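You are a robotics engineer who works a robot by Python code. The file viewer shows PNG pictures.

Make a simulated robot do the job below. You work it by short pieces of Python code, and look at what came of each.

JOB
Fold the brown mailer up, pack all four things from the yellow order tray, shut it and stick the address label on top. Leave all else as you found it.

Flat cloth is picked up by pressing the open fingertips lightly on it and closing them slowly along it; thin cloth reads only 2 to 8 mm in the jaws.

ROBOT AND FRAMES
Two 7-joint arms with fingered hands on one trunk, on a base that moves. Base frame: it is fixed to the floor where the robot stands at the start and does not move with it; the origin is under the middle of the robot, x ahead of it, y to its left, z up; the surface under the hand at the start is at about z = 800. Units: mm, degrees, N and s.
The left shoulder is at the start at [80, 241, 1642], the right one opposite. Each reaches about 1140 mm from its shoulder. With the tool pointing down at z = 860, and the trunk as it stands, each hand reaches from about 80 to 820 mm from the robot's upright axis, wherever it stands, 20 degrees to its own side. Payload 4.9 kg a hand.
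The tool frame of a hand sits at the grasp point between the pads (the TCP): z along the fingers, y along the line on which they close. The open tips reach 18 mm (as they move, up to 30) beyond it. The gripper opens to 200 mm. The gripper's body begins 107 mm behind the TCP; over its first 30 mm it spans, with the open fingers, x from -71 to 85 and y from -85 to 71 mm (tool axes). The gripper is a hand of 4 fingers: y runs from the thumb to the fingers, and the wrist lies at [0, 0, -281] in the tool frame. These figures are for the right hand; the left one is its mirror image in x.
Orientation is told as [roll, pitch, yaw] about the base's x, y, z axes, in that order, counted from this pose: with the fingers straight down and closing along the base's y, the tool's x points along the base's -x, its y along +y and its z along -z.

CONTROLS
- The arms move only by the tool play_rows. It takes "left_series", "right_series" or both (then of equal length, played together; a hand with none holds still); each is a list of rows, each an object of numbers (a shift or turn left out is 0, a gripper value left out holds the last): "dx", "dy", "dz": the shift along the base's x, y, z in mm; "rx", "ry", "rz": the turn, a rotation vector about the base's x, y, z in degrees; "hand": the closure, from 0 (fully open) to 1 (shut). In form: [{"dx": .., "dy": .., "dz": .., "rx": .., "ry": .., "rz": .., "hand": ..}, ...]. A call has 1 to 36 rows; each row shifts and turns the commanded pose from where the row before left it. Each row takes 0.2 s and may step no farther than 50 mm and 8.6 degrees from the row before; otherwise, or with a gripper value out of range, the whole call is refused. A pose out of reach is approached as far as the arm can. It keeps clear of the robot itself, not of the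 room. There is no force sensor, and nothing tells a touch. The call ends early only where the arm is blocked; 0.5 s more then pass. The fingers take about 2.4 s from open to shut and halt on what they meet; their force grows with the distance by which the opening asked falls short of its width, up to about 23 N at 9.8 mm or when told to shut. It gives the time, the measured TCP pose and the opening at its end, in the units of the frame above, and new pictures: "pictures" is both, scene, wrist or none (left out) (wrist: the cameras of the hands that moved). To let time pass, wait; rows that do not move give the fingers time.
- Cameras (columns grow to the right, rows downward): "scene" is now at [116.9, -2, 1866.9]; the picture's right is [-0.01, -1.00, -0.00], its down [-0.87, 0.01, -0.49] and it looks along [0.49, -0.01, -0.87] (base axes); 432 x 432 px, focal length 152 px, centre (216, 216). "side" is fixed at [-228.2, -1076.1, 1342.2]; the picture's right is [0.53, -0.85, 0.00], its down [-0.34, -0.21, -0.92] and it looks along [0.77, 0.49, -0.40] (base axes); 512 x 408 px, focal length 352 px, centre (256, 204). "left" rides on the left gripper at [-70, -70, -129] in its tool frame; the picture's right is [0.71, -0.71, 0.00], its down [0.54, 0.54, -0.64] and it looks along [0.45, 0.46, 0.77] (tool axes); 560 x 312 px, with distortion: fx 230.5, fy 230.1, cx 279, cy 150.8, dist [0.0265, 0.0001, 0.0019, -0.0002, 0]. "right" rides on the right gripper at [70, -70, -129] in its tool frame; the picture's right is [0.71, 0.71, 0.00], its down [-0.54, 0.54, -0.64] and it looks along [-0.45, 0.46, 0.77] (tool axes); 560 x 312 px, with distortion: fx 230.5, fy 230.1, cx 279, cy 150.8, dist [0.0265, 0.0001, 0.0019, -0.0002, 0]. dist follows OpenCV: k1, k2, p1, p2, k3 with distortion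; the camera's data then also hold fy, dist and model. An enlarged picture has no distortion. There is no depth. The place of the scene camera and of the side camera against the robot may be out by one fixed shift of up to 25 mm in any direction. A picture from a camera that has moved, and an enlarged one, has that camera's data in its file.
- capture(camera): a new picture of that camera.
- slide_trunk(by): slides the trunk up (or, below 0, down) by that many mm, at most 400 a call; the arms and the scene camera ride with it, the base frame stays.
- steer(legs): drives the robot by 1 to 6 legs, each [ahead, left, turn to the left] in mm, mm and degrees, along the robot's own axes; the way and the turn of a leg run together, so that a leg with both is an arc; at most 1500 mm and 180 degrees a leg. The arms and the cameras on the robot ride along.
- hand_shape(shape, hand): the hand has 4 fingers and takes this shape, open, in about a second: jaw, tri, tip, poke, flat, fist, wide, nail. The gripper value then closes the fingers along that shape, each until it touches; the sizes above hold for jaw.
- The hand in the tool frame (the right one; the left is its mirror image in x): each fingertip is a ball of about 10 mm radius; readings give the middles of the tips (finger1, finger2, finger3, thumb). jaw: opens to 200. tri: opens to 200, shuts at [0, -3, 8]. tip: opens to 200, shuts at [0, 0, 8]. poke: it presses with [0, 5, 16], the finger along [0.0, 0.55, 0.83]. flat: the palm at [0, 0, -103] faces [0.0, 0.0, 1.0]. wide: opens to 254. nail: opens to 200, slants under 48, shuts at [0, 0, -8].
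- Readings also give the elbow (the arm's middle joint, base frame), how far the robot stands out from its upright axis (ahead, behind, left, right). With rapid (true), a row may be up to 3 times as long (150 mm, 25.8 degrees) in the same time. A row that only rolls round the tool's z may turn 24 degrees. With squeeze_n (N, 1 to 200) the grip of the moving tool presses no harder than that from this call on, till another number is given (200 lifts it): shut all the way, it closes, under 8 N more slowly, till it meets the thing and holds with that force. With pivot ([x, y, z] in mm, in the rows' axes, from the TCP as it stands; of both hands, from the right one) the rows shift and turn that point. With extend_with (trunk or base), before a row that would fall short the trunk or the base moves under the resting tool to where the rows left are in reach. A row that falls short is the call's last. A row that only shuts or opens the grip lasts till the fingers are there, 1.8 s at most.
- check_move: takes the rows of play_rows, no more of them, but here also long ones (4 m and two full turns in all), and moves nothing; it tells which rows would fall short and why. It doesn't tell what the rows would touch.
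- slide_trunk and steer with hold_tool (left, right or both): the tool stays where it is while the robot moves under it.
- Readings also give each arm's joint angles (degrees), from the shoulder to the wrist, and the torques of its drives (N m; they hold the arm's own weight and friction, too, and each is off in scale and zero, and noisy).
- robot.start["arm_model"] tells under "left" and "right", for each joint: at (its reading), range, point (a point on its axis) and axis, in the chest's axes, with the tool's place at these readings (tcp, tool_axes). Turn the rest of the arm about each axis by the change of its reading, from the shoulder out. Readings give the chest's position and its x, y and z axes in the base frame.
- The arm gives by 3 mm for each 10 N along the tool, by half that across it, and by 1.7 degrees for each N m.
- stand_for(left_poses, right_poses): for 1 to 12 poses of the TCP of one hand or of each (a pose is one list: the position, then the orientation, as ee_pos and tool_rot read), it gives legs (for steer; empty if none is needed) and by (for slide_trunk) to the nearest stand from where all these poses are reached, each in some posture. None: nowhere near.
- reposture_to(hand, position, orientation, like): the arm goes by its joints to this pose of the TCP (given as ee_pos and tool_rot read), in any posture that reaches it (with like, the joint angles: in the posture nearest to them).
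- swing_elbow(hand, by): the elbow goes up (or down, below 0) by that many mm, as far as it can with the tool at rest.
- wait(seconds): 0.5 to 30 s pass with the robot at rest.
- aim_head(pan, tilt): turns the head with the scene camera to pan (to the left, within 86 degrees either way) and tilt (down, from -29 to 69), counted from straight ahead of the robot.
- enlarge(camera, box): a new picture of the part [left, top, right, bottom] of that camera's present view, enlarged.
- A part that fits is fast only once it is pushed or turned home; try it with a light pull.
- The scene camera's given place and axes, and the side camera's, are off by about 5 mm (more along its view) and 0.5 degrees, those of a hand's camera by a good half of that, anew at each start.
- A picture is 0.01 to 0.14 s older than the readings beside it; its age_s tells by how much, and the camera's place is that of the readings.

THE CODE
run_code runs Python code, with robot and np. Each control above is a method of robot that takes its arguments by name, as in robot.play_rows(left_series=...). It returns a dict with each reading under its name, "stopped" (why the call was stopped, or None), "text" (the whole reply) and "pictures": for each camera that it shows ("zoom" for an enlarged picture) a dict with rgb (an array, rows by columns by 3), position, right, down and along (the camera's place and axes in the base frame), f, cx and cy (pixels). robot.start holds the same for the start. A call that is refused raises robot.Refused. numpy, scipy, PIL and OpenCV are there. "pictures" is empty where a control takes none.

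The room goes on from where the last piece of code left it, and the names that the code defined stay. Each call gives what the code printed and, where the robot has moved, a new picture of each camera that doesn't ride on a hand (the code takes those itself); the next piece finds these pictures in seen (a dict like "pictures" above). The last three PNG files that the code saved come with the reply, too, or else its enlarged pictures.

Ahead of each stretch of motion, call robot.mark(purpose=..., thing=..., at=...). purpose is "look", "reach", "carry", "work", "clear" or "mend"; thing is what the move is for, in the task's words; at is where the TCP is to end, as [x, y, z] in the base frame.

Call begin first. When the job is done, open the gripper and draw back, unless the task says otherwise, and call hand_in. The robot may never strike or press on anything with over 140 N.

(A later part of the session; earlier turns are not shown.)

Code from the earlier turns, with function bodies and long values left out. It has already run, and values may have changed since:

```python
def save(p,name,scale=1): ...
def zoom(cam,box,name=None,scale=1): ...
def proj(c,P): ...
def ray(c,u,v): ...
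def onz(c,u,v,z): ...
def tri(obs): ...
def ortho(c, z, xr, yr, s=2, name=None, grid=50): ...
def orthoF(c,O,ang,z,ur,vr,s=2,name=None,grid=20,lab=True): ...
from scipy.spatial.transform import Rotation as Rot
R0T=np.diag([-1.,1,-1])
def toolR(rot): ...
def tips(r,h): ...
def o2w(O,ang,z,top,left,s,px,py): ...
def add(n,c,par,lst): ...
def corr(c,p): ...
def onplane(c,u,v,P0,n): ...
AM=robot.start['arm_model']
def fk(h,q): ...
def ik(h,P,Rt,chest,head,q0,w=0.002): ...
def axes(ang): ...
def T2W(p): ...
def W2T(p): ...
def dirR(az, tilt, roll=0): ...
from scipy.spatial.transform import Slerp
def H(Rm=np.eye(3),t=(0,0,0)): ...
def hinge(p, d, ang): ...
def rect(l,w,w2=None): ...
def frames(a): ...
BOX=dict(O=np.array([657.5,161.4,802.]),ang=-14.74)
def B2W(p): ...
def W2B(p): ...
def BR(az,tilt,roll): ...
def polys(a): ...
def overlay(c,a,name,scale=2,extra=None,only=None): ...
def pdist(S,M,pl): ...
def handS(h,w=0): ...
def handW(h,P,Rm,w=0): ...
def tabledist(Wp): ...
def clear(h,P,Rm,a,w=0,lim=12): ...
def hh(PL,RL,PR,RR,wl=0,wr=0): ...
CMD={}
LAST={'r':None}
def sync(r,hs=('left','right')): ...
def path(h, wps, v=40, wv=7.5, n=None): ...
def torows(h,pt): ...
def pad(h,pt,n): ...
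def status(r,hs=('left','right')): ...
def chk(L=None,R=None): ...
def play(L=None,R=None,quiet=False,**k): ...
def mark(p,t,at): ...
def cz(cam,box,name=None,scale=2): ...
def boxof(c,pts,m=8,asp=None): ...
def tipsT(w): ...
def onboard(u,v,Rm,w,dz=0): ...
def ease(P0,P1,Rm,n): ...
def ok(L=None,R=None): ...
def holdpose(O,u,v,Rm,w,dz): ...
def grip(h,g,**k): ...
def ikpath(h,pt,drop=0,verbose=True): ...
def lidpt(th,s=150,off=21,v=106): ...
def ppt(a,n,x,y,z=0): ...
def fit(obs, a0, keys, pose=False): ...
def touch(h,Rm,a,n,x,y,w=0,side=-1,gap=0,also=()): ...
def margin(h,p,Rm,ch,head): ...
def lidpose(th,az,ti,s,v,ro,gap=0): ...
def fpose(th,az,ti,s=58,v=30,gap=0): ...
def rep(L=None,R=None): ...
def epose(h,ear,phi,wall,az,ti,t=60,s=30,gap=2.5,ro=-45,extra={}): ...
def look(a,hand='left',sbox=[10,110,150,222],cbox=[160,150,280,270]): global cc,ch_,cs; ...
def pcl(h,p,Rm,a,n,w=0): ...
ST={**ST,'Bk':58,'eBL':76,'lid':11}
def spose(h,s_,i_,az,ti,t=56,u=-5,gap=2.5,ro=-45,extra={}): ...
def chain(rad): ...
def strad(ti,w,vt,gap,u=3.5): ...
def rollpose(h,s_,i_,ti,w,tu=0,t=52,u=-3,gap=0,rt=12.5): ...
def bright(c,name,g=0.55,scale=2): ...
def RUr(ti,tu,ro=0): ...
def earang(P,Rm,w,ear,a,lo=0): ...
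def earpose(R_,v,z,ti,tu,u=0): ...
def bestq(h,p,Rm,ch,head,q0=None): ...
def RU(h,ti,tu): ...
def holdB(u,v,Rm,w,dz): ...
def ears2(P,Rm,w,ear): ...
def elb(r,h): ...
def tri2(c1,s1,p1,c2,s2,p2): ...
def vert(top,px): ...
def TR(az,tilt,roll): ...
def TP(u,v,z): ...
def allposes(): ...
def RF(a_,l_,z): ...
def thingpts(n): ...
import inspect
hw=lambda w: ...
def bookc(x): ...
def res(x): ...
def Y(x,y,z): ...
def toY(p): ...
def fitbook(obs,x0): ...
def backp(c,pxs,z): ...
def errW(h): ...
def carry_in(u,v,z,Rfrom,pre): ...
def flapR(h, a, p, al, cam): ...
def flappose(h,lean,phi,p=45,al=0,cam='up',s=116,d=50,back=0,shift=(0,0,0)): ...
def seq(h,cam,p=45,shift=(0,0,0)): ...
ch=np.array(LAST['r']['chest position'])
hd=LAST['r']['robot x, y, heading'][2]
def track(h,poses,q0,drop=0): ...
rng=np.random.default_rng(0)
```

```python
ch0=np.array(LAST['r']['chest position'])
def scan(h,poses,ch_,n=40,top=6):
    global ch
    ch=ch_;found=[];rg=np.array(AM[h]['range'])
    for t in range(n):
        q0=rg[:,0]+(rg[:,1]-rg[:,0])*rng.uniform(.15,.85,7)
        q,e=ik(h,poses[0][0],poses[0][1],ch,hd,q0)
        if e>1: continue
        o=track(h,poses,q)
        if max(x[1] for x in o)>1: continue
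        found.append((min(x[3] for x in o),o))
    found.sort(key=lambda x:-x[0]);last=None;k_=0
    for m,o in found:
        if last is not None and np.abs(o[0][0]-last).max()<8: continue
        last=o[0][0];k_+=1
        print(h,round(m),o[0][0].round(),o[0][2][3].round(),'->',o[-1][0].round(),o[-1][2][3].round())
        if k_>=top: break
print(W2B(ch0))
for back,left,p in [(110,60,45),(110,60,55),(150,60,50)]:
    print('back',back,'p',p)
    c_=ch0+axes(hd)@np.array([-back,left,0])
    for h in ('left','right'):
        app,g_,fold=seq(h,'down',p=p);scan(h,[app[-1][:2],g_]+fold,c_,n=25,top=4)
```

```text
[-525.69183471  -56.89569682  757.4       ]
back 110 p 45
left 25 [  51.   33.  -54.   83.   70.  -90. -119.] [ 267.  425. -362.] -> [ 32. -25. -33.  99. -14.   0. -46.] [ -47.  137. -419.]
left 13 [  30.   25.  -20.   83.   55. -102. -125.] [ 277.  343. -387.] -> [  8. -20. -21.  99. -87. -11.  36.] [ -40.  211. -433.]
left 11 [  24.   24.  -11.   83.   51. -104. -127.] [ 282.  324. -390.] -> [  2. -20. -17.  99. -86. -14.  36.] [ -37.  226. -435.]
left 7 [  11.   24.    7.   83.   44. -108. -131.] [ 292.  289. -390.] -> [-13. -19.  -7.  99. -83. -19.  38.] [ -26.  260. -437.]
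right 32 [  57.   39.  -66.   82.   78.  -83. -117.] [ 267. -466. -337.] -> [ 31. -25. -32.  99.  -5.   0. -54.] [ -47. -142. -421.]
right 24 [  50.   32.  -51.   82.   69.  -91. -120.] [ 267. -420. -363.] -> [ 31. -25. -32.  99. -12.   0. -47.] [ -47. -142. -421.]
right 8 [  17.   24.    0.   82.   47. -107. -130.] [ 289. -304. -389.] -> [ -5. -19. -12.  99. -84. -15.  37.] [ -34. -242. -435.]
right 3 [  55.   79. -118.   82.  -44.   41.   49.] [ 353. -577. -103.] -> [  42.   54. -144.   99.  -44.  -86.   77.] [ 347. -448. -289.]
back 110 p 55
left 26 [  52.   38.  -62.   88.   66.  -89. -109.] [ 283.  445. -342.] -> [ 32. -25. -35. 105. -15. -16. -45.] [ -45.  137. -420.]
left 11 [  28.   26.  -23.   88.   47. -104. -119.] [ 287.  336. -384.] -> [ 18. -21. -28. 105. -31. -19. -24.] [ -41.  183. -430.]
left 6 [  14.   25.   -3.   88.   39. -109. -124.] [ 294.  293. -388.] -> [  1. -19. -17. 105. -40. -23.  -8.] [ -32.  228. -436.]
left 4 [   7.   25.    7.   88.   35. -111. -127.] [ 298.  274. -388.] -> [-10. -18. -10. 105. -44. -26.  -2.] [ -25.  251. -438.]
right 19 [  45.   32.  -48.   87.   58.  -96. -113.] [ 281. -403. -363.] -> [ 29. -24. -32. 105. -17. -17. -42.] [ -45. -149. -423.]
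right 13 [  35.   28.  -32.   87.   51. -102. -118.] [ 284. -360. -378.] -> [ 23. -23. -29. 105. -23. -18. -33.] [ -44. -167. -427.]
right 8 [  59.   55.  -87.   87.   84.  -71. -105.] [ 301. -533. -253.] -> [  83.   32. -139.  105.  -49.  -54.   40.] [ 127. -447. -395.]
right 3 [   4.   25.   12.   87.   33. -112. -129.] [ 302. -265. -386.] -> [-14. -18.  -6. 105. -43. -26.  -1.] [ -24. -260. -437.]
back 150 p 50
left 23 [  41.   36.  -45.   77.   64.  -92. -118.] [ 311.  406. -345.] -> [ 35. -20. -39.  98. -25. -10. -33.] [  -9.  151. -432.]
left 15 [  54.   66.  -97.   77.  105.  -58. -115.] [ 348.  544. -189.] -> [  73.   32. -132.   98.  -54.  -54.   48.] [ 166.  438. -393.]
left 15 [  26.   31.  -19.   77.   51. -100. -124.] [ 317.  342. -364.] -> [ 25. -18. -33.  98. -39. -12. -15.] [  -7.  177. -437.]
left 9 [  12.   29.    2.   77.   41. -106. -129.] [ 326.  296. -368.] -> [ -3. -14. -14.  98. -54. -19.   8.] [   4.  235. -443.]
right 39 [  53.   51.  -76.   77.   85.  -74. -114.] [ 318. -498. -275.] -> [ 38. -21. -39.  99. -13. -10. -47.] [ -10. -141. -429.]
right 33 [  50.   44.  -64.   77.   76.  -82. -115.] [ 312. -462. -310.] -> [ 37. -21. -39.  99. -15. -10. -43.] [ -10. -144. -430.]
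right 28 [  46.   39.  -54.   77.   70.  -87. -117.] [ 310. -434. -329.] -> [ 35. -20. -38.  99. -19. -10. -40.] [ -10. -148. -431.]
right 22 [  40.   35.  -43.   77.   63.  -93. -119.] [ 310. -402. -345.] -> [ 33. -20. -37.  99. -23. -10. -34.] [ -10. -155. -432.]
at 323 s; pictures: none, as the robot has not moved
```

```python
Pr_=CMD['right'][0]+axes(hd)@np.array([-140,57,0])
mark('reach','dust flaps of the brown mailer',Pr_)
r=robot.steer(legs=[[-140,57,0]]);sync(r);status(r);print(r['robot x, y, heading'],W2B(np.array(r['chest position'])))
ch=np.array(r['chest position']);hd=r['robot x, y, heading'][2]
cs=cz('side',[70,90,200,215]);overlay(cs,ST,'a.png',2)
cc=cz('scene',[175,165,255,245]);overlay(cc,ST,'b.png',2.5)
```

```text
left B [-199.9  334.4  282.3] err [0. 0. 0.] rot 0.0 w 80.9 q [94.6, 80.3, -120.5, 119.7, 103.0, -44.4, -18.6] tq [1.2, 15.78, 17.42, 4.68, 1.1, 0.76, 0.4] 
   tips [[-50.2, -0.3, 7.3], [0.1, 50.3, 7.9], [50.4, -0.5, 8.5], [0.1, -50.5, 8.0]]
right B [-158.    18.3  123. ] err [0. 0. 0.] rot 0.0 w 84.3 q [27.9, 17.3, -71.5, 100.3, 16.7, -105.1, 2.3] tq [-1.37, 13.81, 2.33, 12.24, 0.51, 0.05, -0.19] 
   tips [[51.8, 0.5, 7.4], [-0.3, 51.6, 7.9], [-53.0, 0.1, 8.1], [0.2, -51.9, 8.5]]
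t 324.6 stopped None
[-28.5, 108.3, -4.6] [-670.33813255    2.33899338  758.1       ]
at 325 s; pictures: scene, side, a.png, b.png
```

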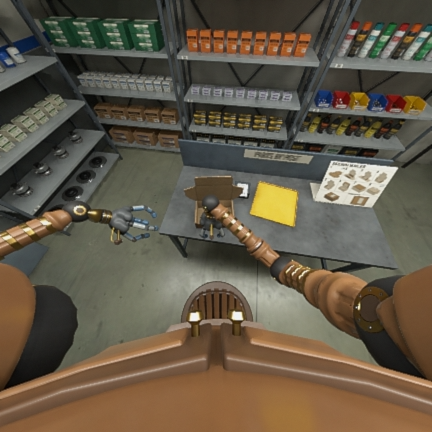

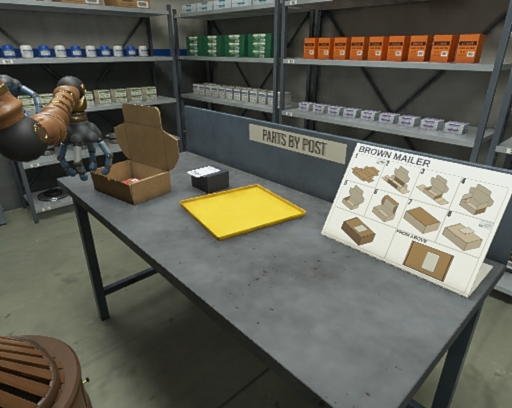

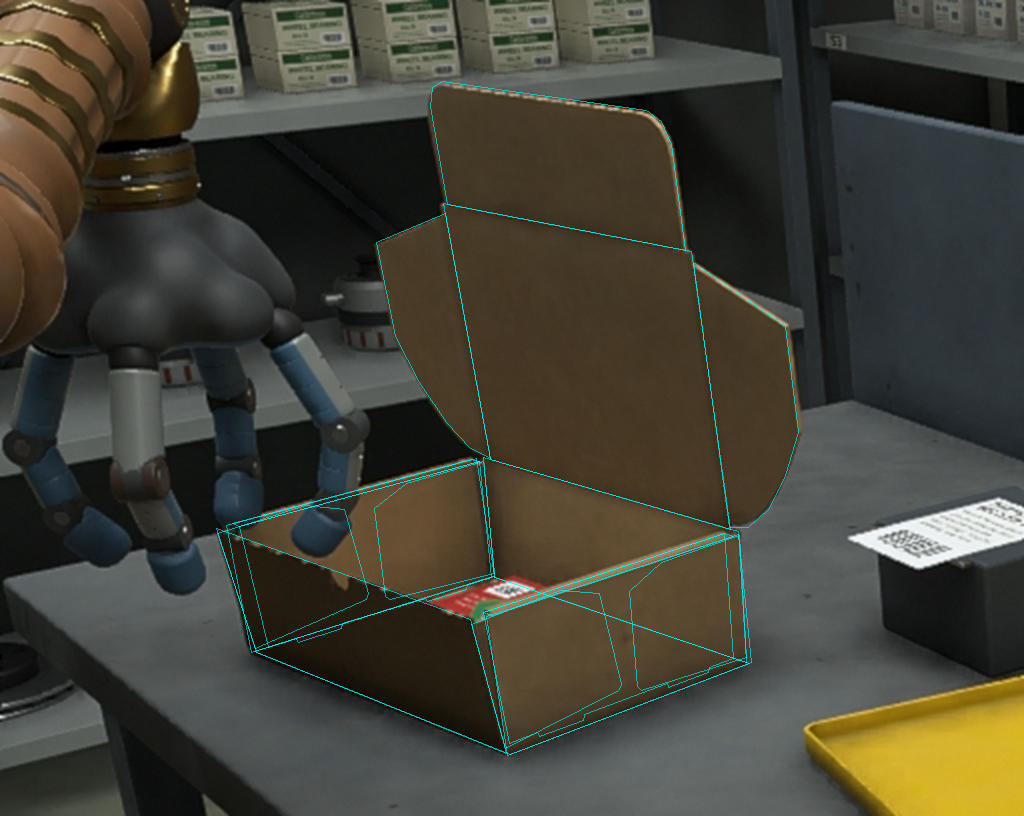

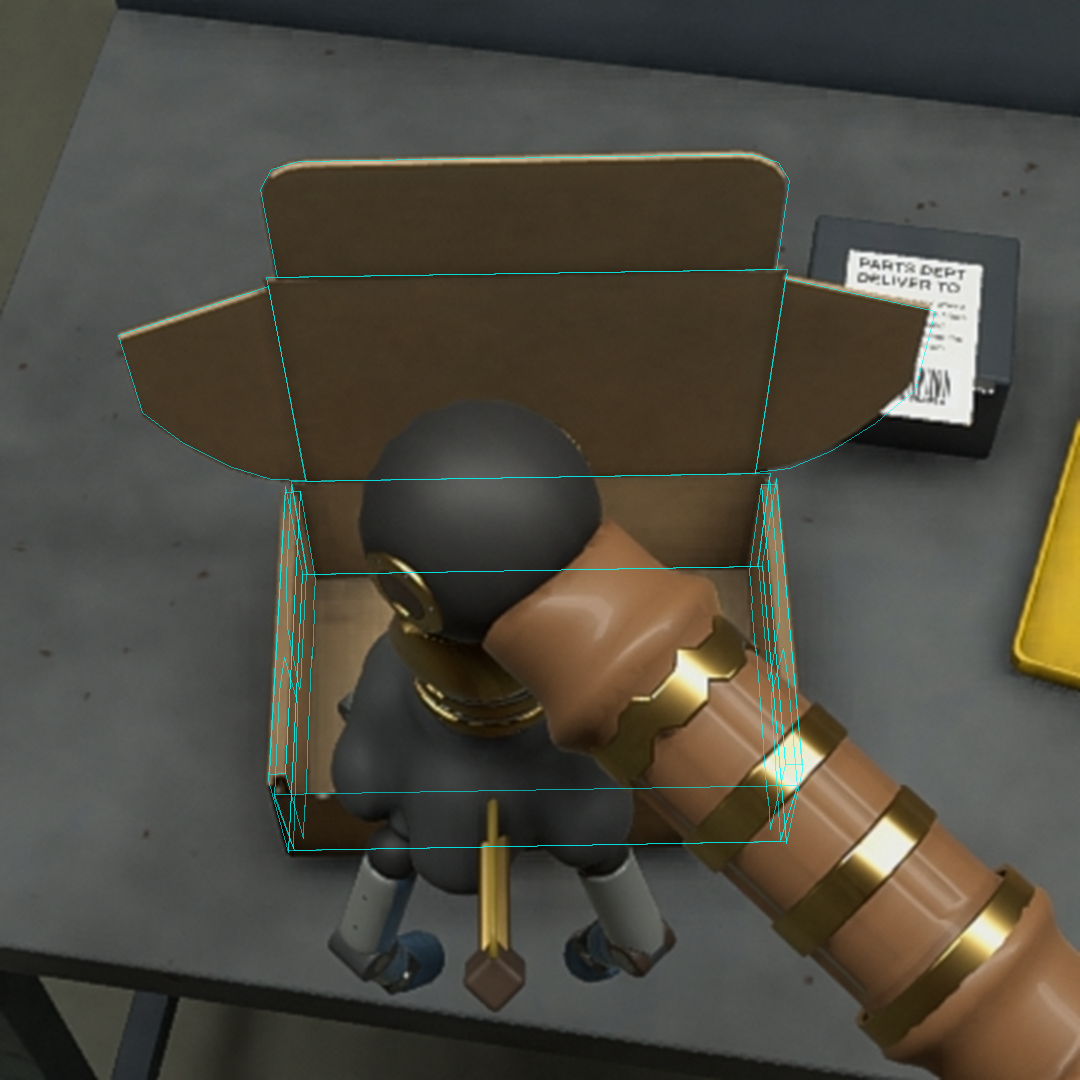

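```python
def rpy(Rm): 
    e=Rot.from_matrix(Rm@R0T.T).as_euler('xyz',degrees=True);assert np.allclose(toolR(e),Rm,atol=1e-6);return [float(x) for x in e]
PP=50;SS,DD=117,48
FP=lambda h,lean,phi,al=0,back=0,shift=(0,0,0): flappose(h,lean,phi,PP,al,'down',SS,DD,back,shift)
steps=[(-2,22,-1),(-4,38,-3),(-4,55,-5),(-4,70,-7),(-4,84,-9),(-4,98,-10),(8,98,-10),(20,98,-10),(33,98,-10)]
for h in ('left','right'):
    poses=[FP(h,2,7,back=100)[:2],FP(h,2,7)[:2]]+[FP(h,*s_)[:2] for s_ in steps]
    scan(h,poses,ch,n=25,top=5)
# right approach
h='right';Pp,Rg,_=FP(h,2,4,back=70)
S_=Slerp([0,1],Rot.from_matrix(np.array([CMD[h][1],Rg])))
appR=[(B2W((-110,-110,175)),S_(0.42).as_matrix(),hw(54)),(B2W((-10,-205,245)),S_(0.85).as_matrix()),(Pp,Rg)]
pr=path(h,appR)
print(len(pr),rep(R=path(h,appR+[FP(h,2,4)[:2]]+[FP(h,*s_)[:2] for s_ in steps])))
for p,q,g in pr: 
    c_=clear(h,p,q,ST,w=70,lim=20)
    if c_: print(W2B(p).round(),c_)
for o in track(h,pr[-1:]+[FP(h,2,4)[:2]]+[FP(h,*s_)[:2] for s_ in steps],track(h,pr,LAST['r']['right_joint angles'])[-1][0]): print(o[0].round(),o[2][3].round())
```

```text
left 38 [  55.   51.  -77.   80.   86.  -76. -113.] [ 310.  510. -272.] -> [ 38. -22. -40.  99. -15.  -9. -45.] [ -14.  138. -428.]
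left 27 [  49.   41.  -58.   80.   72.  -88. -116.] [ 303.  451. -325.] -> [ 36. -21. -39.  99. -20. -10. -39.] [ -14.  144. -429.]
left 21 [  43.   36.  -46.   80.   65.  -94. -118.] [ 304.  416. -344.] -> [ 34. -20. -38.  99. -24. -10. -34.] [ -14.  150. -431.]
left 14 [  31.   31.  -25.   80.   54. -101. -123.] [ 311.  362. -363.] -> [ 28. -19. -34.  99. -34. -11. -22.] [ -13.  168. -434.]
left 13 [  56.   56.  -83.   80.   91.  -71. -113.] [ 316.  529. -246.] -> [  81.   28. -134.   99.  -56.  -50.   44.] [ 134.  422. -407.]
right 29 [  51.   42.  -61.   80.   74.  -86. -116.] [ 301. -462. -317.] -> [ 36. -21. -38.  99. -16. -10. -43.] [ -15. -144. -429.]
right 13 [  57.   62.  -92.   80.   99.  -64. -115.] [ 323. -550. -208.] -> [  79.   30. -134.   99.  -56.  -51.   45.] [ 142. -433. -400.]
right 11 [  27.   30.  -18.   80.   51. -104. -125.] [ 312. -349. -365.] -> [ 25. -18. -32.  99. -35. -12. -20.] [ -13. -175. -435.]
right 3 [  51.   83. -118.   80.  -46.   43.   52.] [ 378. -563.  -70.] -> [  33.   62. -144.   99.  -30.  -85.   83.] [ 408. -424. -237.]
right 3 [   5.   30.   16.   80.   35. -112. -134.] [ 332. -274. -366.] -> [-17. -15.  -2.  99. -56. -22.  13.] [   6. -260. -443.]
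13 every row is in reach
[  49.   46.  -67.   75.   79.  -81. -119.] [ 319. -467. -300.]
[  45.   43.  -68.   70.   78.  -76. -121.] [ 329. -437. -313.]
[  50.   37.  -68.   80.   67.  -73. -100.] [ 286. -433. -345.]
[ 54.  31. -69.  89.  55. -72. -83.] [ 252. -415. -373.]
[ 56.  23. -69.  98.  38. -72. -67.] [ 213. -376. -405.]
[ 55.  17. -69. 102.  24. -72. -53.] [ 191. -338. -422.]
[ 51.  14. -68. 104.  11. -73. -38.] [ 184. -313. -429.]
[ 44.  15. -67. 104.  -1. -77. -20.] [ 196. -302. -428.]
[ 45.  -5. -57. 108. -13. -58. -35.] [  88. -203. -447.]
[ 41. -17. -46. 106. -14. -35. -43.] [  20. -152. -437.]
[ 36. -21. -38.  99. -14. -10. -45.] [ -15. -142. -429.]
at 325 s; pictures: scene, side
```

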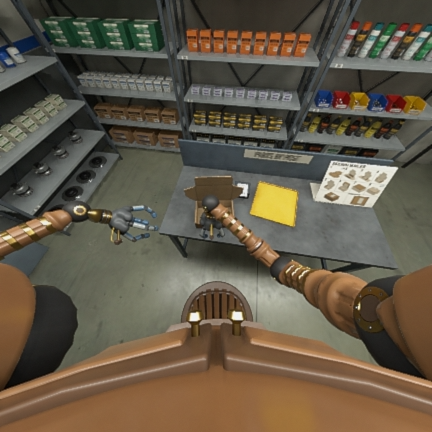

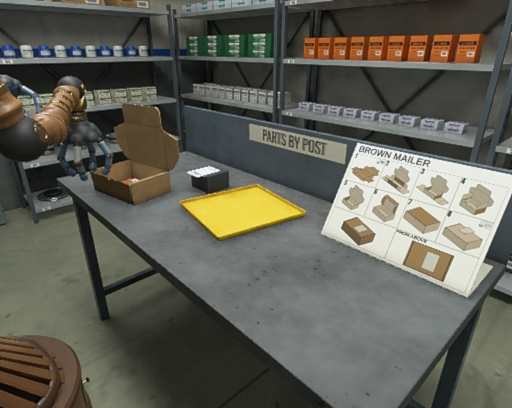

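```python
Pl,Rl,_=FP('left',2,7,back=105)
qL,e=ik('left',Pl,Rl,ch,hd,np.array([48,40,-56,80,70,-89,-116.]))
q0=np.array(LAST['r']['left_joint angles']);C=axes(hd);worst=[]
for t in np.linspace(0,1,11):
    p,Rq,_=fk('left',q0*(1-t)+qL*t);Pw=C@p+ch;Rw=C@Rq
    worst.append(clear('left',Pw,Rw,ST,w=81,lim=25));print(W2B(Pw).round(),worst[-1])
if not any(worst):
    mark('reach','left dust flap',Pl)
    r=robot.reposture_to(hand='left',position=[float(x) for x in Pl],orientation=rpy(Rl),like=[float(x) for x in qL])
    LAST['r']=r;CMD['left']=[Pl.copy(),Rl.copy()];status(r,['left']);sync(r,['left'])
    print(elb(r,'left'))
```

```text
[-205.  339.  287.] 
[-148.  330.  299.] 
[-96. 320. 314.] 
[-49. 309. 329.] 
[ -9. 298. 341.] 
[ 25. 287. 350.] 
[ 51. 278. 352.] 
[ 69. 268. 346.] 
[ 79. 258. 332.] 
[ 79. 247. 309.] 
[ 70. 235. 279.] 
left B [ 70.7 235.  278.8] err [0.6 0.4 0.1] rot 0.2 w 80.8 q [48.8, 38.4, -53.5, 82.1, 69.7, -91.2, -116.4] tq [1.6, 18.41, 11.22, 9.49, 1.47, 0.67, 0.36] 
   tips [[-50.2, -0.3, 7.3], [0.1, 50.3, 7.9], [50.4, -0.5, 8.5], [0.1, -50.5, 8.0]]
t 327.9 stopped None
[ 302.  442. 1222.]
at 328 s; pictures: scene, side
```

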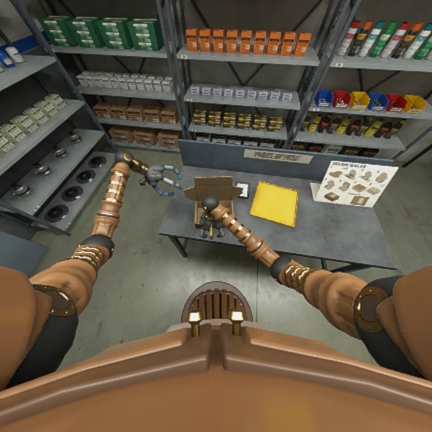

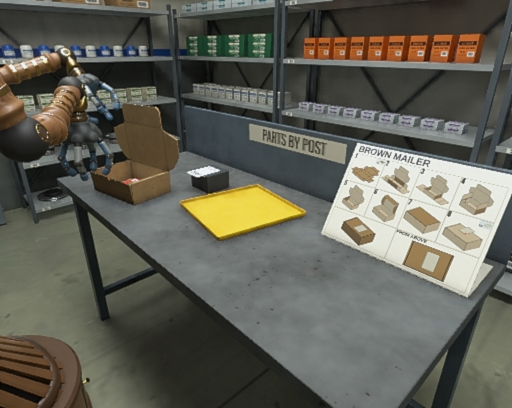

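```python
PR,RR,_=FP('right',2.3,1.5);PL,RL,_=FP('left',2.3,5.5)
Pp,Rg,_=FP('right',2.3,1.5,back=70)
S_=Slerp([0,1],Rot.from_matrix(np.array([CMD['right'][1],Rg])))
prR=path('right',[(B2W((-110,-110,175)),S_(0.42).as_matrix(),hw(54)),(B2W((-5,-205,248)),S_(0.85).as_matrix()),(Pp,Rg,None,30),(PR,RR,None,18)])
prL=path('left',[(FP('left',2.3,5.5,back=60)[0],RL,1-54/200,15),(PL,RL,None,15)])
prL=[(CMD['left'][0],CMD['left'][1],None)]*(len(prR)-len(prL))+prL
print(len(prR),ok(L=prL,R=prR))
print(rep(L=path('left',[(PL,RL)]+[FP('left',*s_)[:2] for s_ in steps])))
for h,pr in(('right',prR),('left',prL)):
  for p,q,g in pr: 
    c_=clear(h,p,q,ST,w=56,lim=12)
    if c_: print(h,W2B(p).round(),c_)
mark('reach','dust flaps of the brown mailer',PR)
r=play(L=prL,R=prR)
cs=cz('side',[80,70,210,185]);overlay(cs,ST,'a.png',2)
cl=robot.capture(camera='left')['pictures']['left'];overlay(cl,ST,'b.png',2)
cr=robot.capture(camera='right')['pictures']['right'];overlay(cr,ST,'c.png',2)
```

```text
18 True
every row is in reach
left B [ 81.9 165.8 198.6] err [ 0.2 -2.   0. ] rot 0.5 w 52.7 q [41.9, 35.8, -54.8, 74.5, 66.5, -82.7, -120.0] tq [1.65, 17.96, 10.39, 9.45, 1.47, 0.63, 0.34] 
   tips [[-37.3, 0.0, 8.4], [-0.3, 35.7, 8.8], [36.2, 0.4, 8.5], [0.6, -36.1, 8.5]]
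right B [  86.8 -166.7  197.4] err [ 1.7  1.3 -1.3] rot 0.2 w 53.9 q [40.1, 39.0, -56.4, 70.3, 70.3, -82.7, -124.2] tq [-1.35, 28.52, 5.71, 11.83, 1.75, 0.31, -0.12] 
   tips [[36.7, -0.2, 8.9], [-0.4, 37.4, 7.9], [-36.1, 0.0, 7.8], [-0.3, -36.3, 8.2]]
t 332.6 stopped None
at 333 s; pictures: scene, side, a.png, b.png, c.png
```

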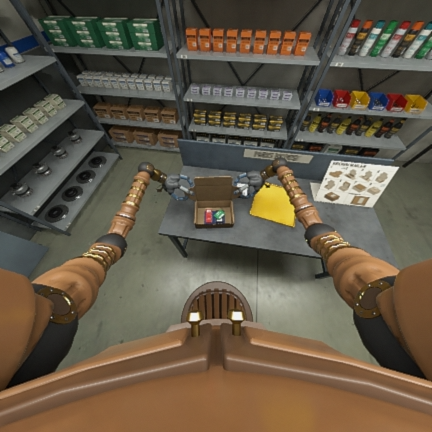

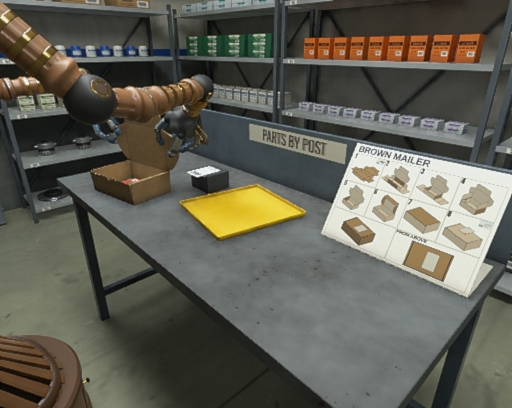

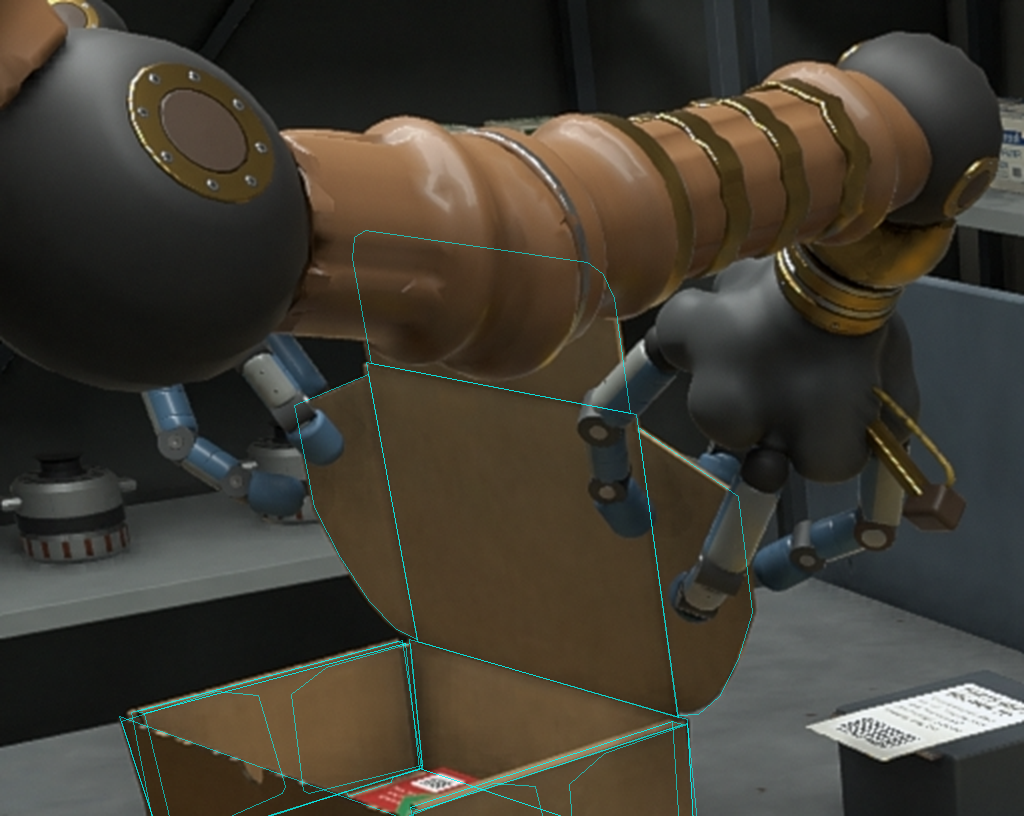

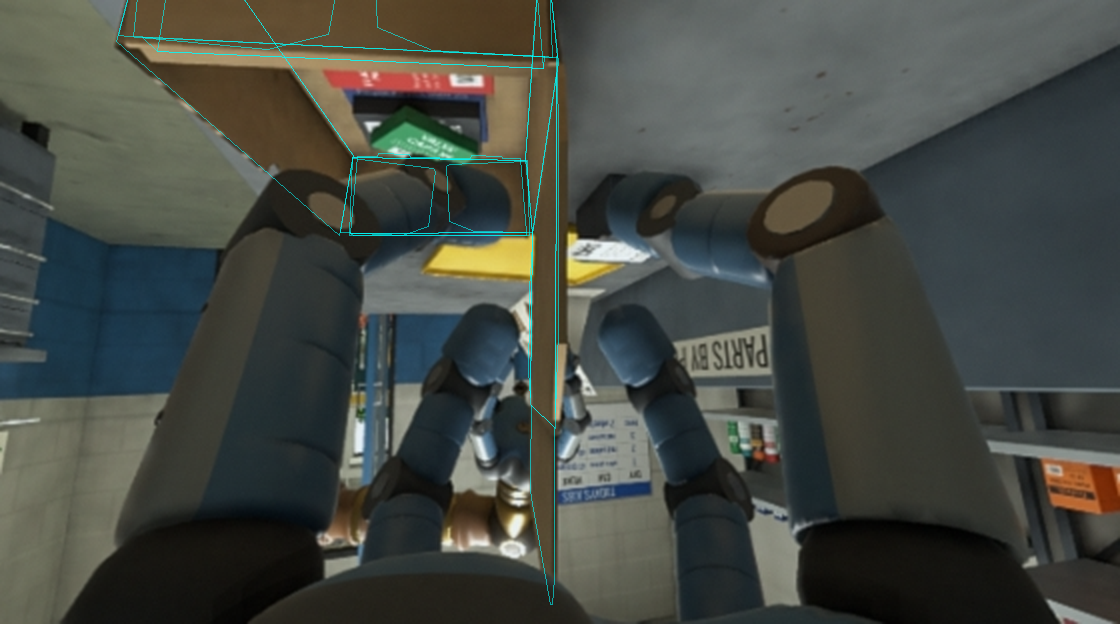

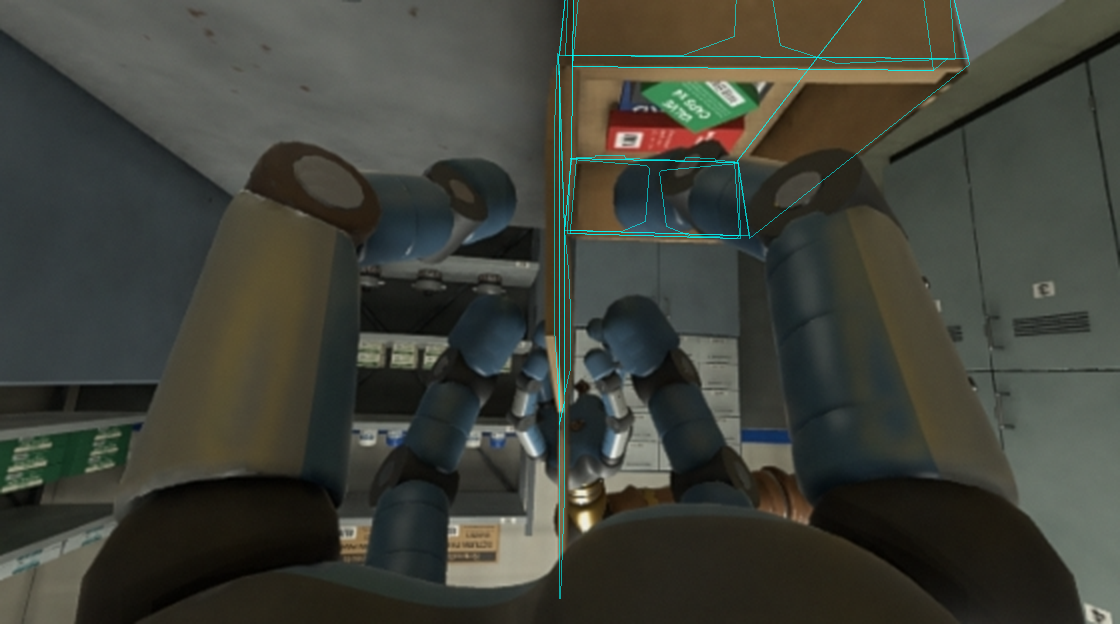

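```python
mark('reach','dust flaps of the brown mailer',CMD['right'][0])
L_=[(CMD['left'][0],CMD['left'][1],1.0)]+[(CMD['left'][0],CMD['left'][1],None)]*3
R_=[(CMD['right'][0],CMD['right'][1],1.0)]+[(CMD['right'][0],CMD['right'][1],None)]*3
r=play(L=L_,R=R_,squeeze_n=14)
for h in('left','right'): print(W2B(tips(r,h)).round(1))
cs=cz('side',[80,70,210,185]);overlay(cs,ST,'a.png',2)
cl=robot.capture(camera='left')['pictures']['left'];overlay(cl,ST,'b.png',2)
cr=robot.capture(camera='right')['pictures']['right'];overlay(cr,ST,'c.png',2)
```

```text
left B [ 82.5 165.1 199.4] err [ 0.8 -2.6  0.8] rot 0.5 w 4.5 q [41.9, 35.8, -54.8, 74.5, 66.5, -82.7, -120.0] tq [2.76, 19.54, 11.5, 9.1, 1.09, 0.67, 0.32] 
   tips [[-12.0, 0.9, 8.0], [-1.5, 12.8, 8.9], [11.4, 0.0, 7.7], [-0.3, -11.1, 8.2]]
right B [  86.6 -167.3  197.4] err [ 1.6  0.6 -1.3] rot 0.2 w 7.1 q [40.1, 39.0, -56.4, 70.3, 70.4, -82.7, -124.2] tq [0.32, 30.09, 6.17, 11.08, 1.48, 0.28, -0.18] 
   tips [[12.2, 0.4, 7.2], [1.3, 11.7, 7.1], [-11.5, -0.1, 7.9], [-0.3, -12.6, 6.4]]
t 335.2 stopped None
[[ 73.8 165.2 187.9]
 [ 73.7 152.4 197.3]
 [ 91.7 154.9 199. ]
 [ 90.5 166.9 188.2]]
[[  78.1 -168.9  186.2]
 [  77.7 -156.9  196.3]
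 [  95.1 -156.3  196.9]
 [  96.1 -170.1  187.3]]
at 335 s; pictures: scene, side, a.png, b.png, c.png
```

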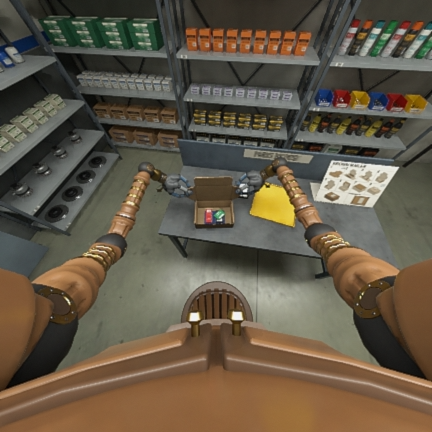

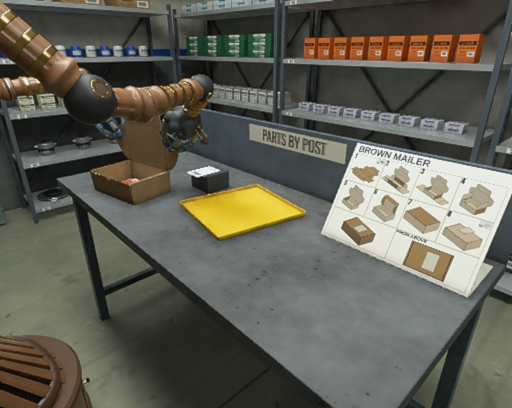

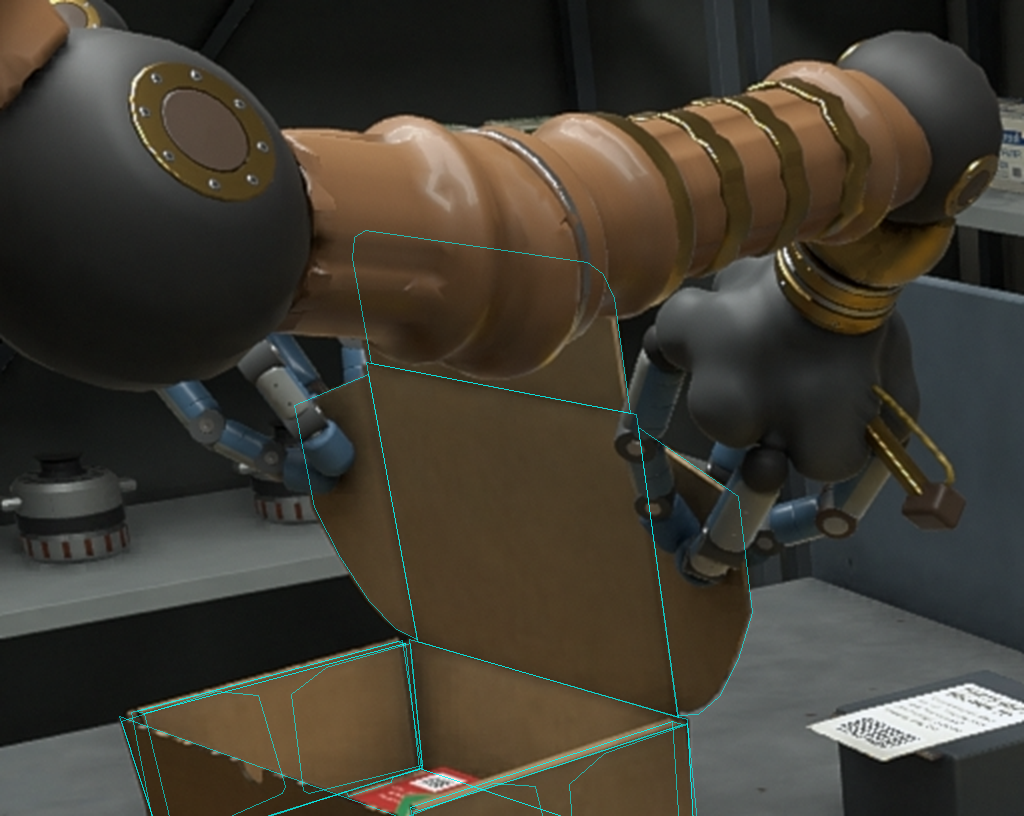

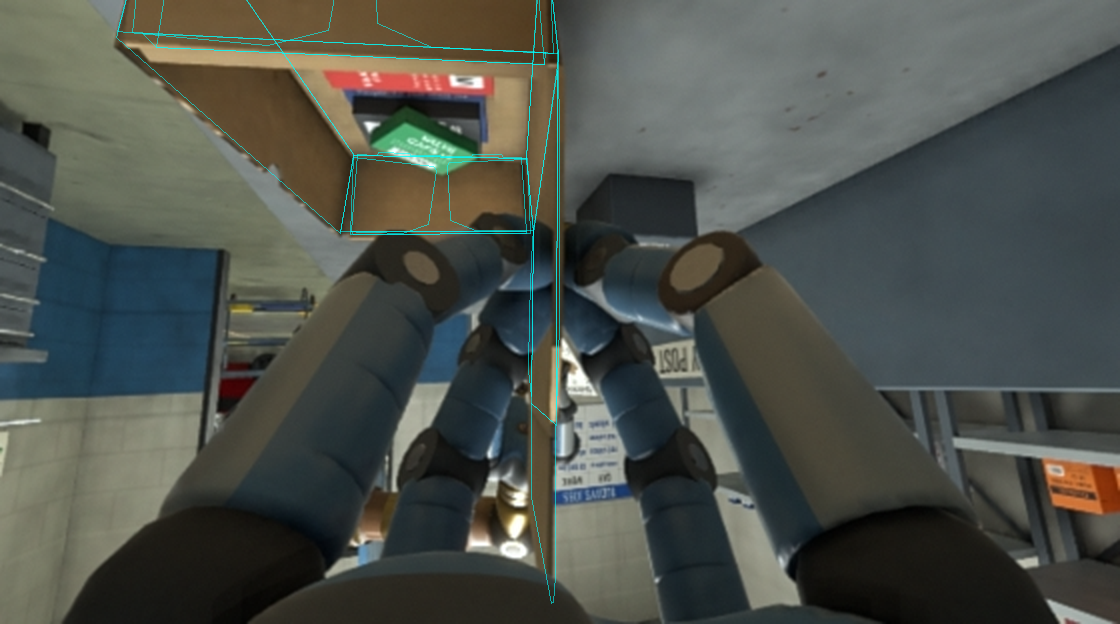

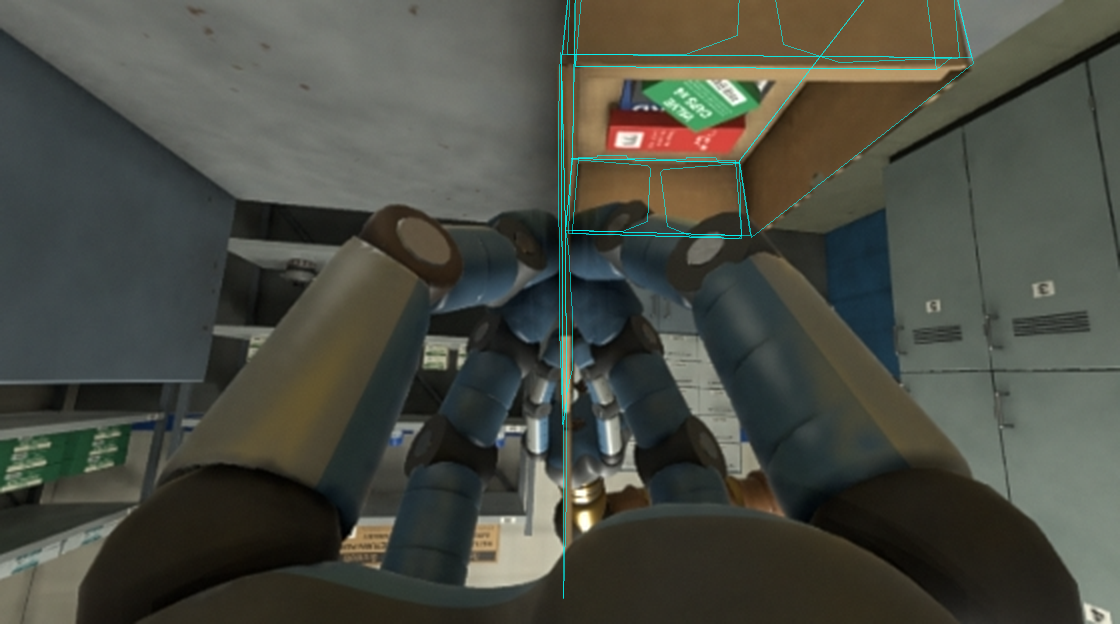

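```python
ATT={}
for h,ph in(('left',5.5),('right',1.5)):
    n='dL' if h=='left' else 'dR';a={**ST,'lid':2.3+90-ST['Bk'],n:ph};M=frames(a)[n][0]
    m=W2B(tips(LAST['r'],h).mean(0));loc=(np.linalg.inv(M)@np.r_[m,1])[:3];ATT[h]=(loc[0],abs(loc[1]),ph,loc[2]);print(h,loc.round(1))
def FQ(h,lean,phi,al=0,back=0,shift=(0,0,0)):
    d,s=ATT[h][:2];return flappose(h,lean,phi,PP,al,'down',s,d,8+back,shift)
N=15;rows={}
for h in('left','right'):
    e0=CMD[h][0]-FQ(h,2.3,ATT[h][2])[0];o=[];print(h,'offset',e0.round(1))
    for i in range(1,N+1):
        t=i/N;t2=t*0.6+0.4*t*t*(3-2*t);ph=ATT[h][2]+(98-ATT[h][2])*t2;lean=2.3-6.3*min(1,t2*3.5)
        P,Rm,a=FQ(h,lean,ph,-4*t2);o.append((P+e0*(1-t),Rm,None))
    rows[h]=o
print(ok(L=rows['left'],R=rows['right']),hh(*rows['left'][-1][:2],*rows['right'][-1][:2],6,6))
mark('work','dust flaps of the brown mailer',rows['right'][-1][0])
r=play(L=rows['left'],R=rows['right'])
for h in('left','right'): print(W2B(tips(r,h)).mean(0).round(1),elb(r,h))
cs=cz('side',[70,85,200,215]);overlay(cs,a,'a.png',2)
cl=robot.capture(camera='left')['pictures']['left'];overlay(cl,a,'b.png',2)
cr=robot.capture(camera='right')['pictures']['right'];overlay(cr,a,'c.png',2)
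```

```text
left [  40.  -111.5    0.3]
right [ 43.  109.9  -1.3]
left offset [-0.   2.8 -0.6]
right offset [-0.   0.2  1. ]
True 74.45919740187112
left B [ 54.2 115.3 203.4] err [-0.3  1.2  1.1] rot 0.6 w 4.1 q [32.9, 12.0, -55.8, 104.1, -7.3, -79.2, -16.0] tq [0.39, 10.3, 2.35, 11.6, -0.01, 1.51, 0.33] 
   tips [[-11.7, 1.1, 7.3], [-0.3, 11.9, 8.4], [11.2, -0.5, 7.3], [-0.3, -11.1, 8.2]]
right B [  54.  -117.3  201.6] err [ 2.5 -3.7  0.7] rot 0.2 w 7.1 q [33.8, 12.4, -57.8, 103.9, -7.4, -78.8, -15.2] tq [-2.82, 13.55, -0.95, 13.57, 0.43, 1.34, -0.12] 
   tips [[12.4, 0.3, 6.8], [-0.3, 11.1, 7.3], [-10.6, -0.5, 8.5], [-0.3, -12.6, 6.4]]
t 338.8 stopped None
[ 58.9 115.2 197.1] [ 200.  271. 1128.]
[  57.9 -117.7  195.4] [ 199. -279. 1130.]
at 339 s; pictures: scene, side, a.png, b.png, c.png
```

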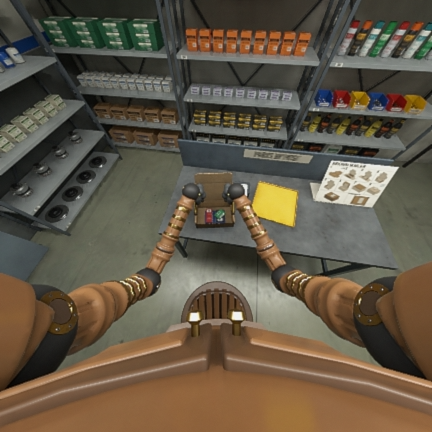

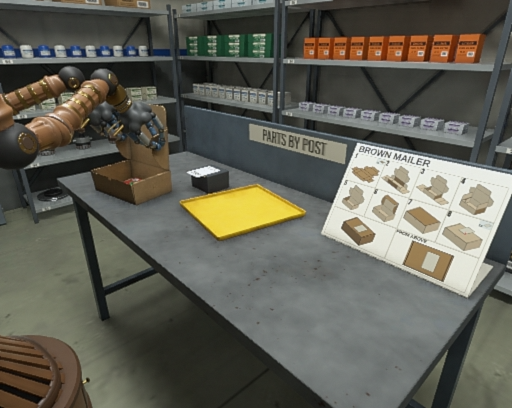

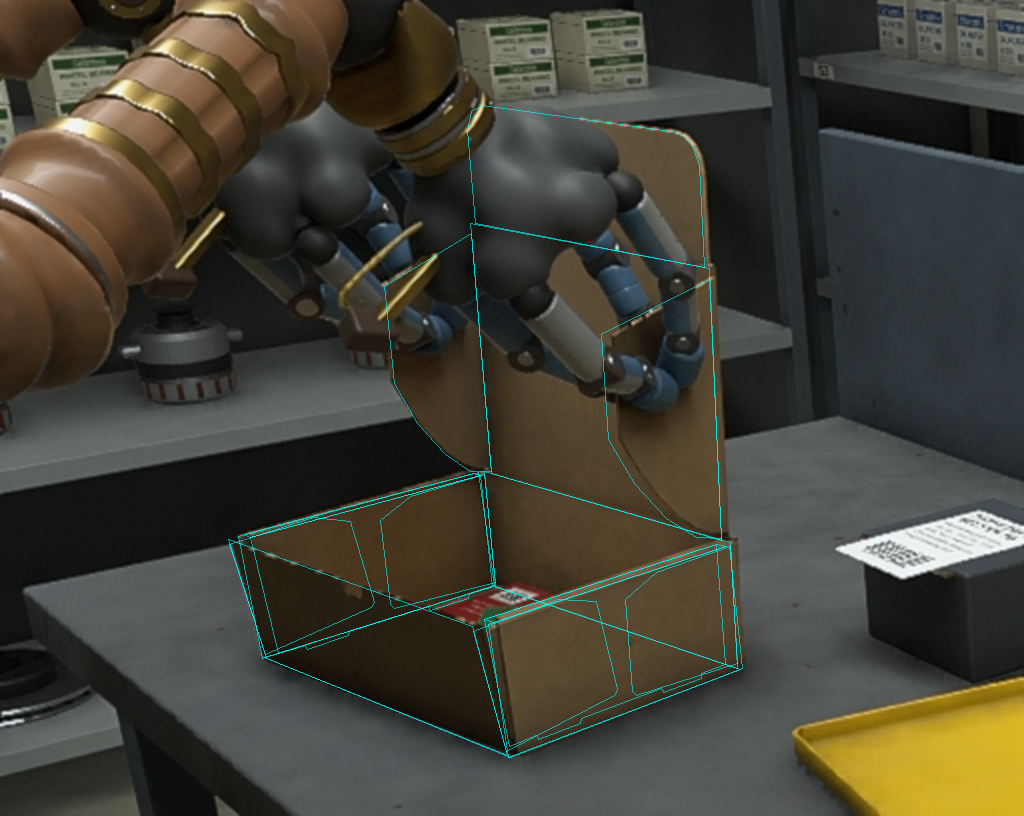

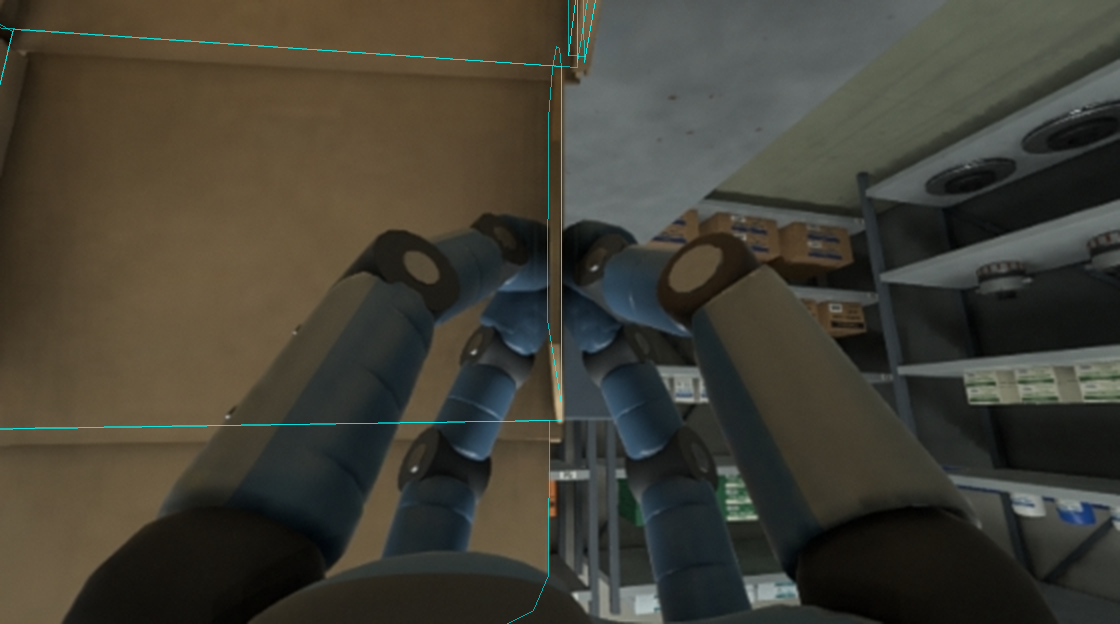

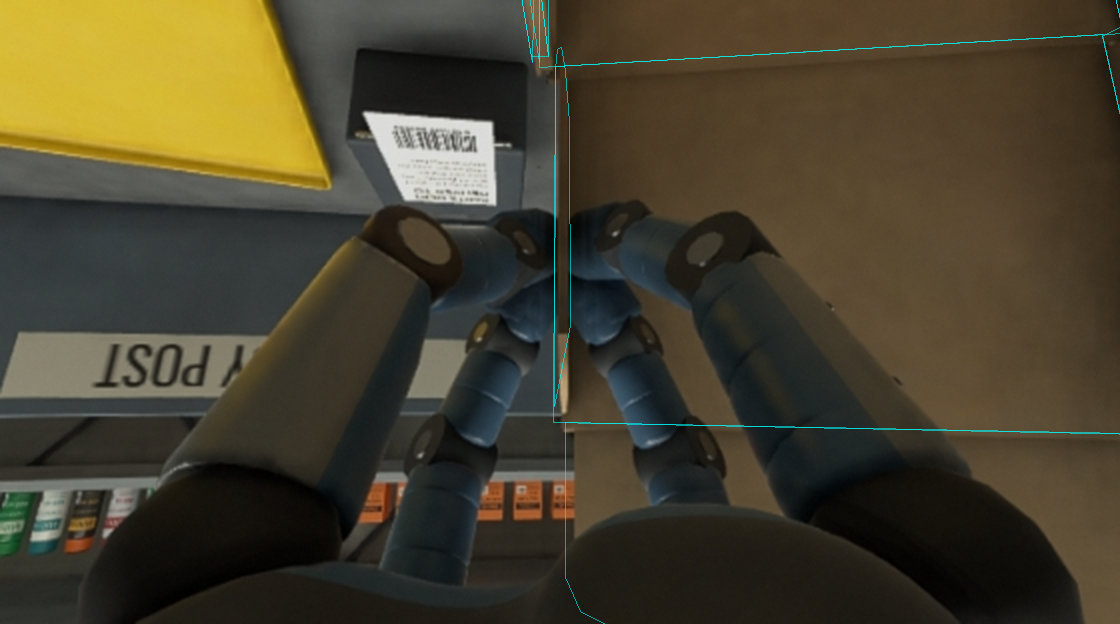

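```python
z1=zoom('left',[245,0,325,60]);overlay(z1,None,'b.png',2)
z2=zoom('right',[235,0,315,60]);overlay(z2,None,'c.png',2)
z3=cz('side',[135,150,180,195]);overlay(z3,a,'a.png',2)
```

```text
at 339 s; pictures: b.png, c.png, a.png
```

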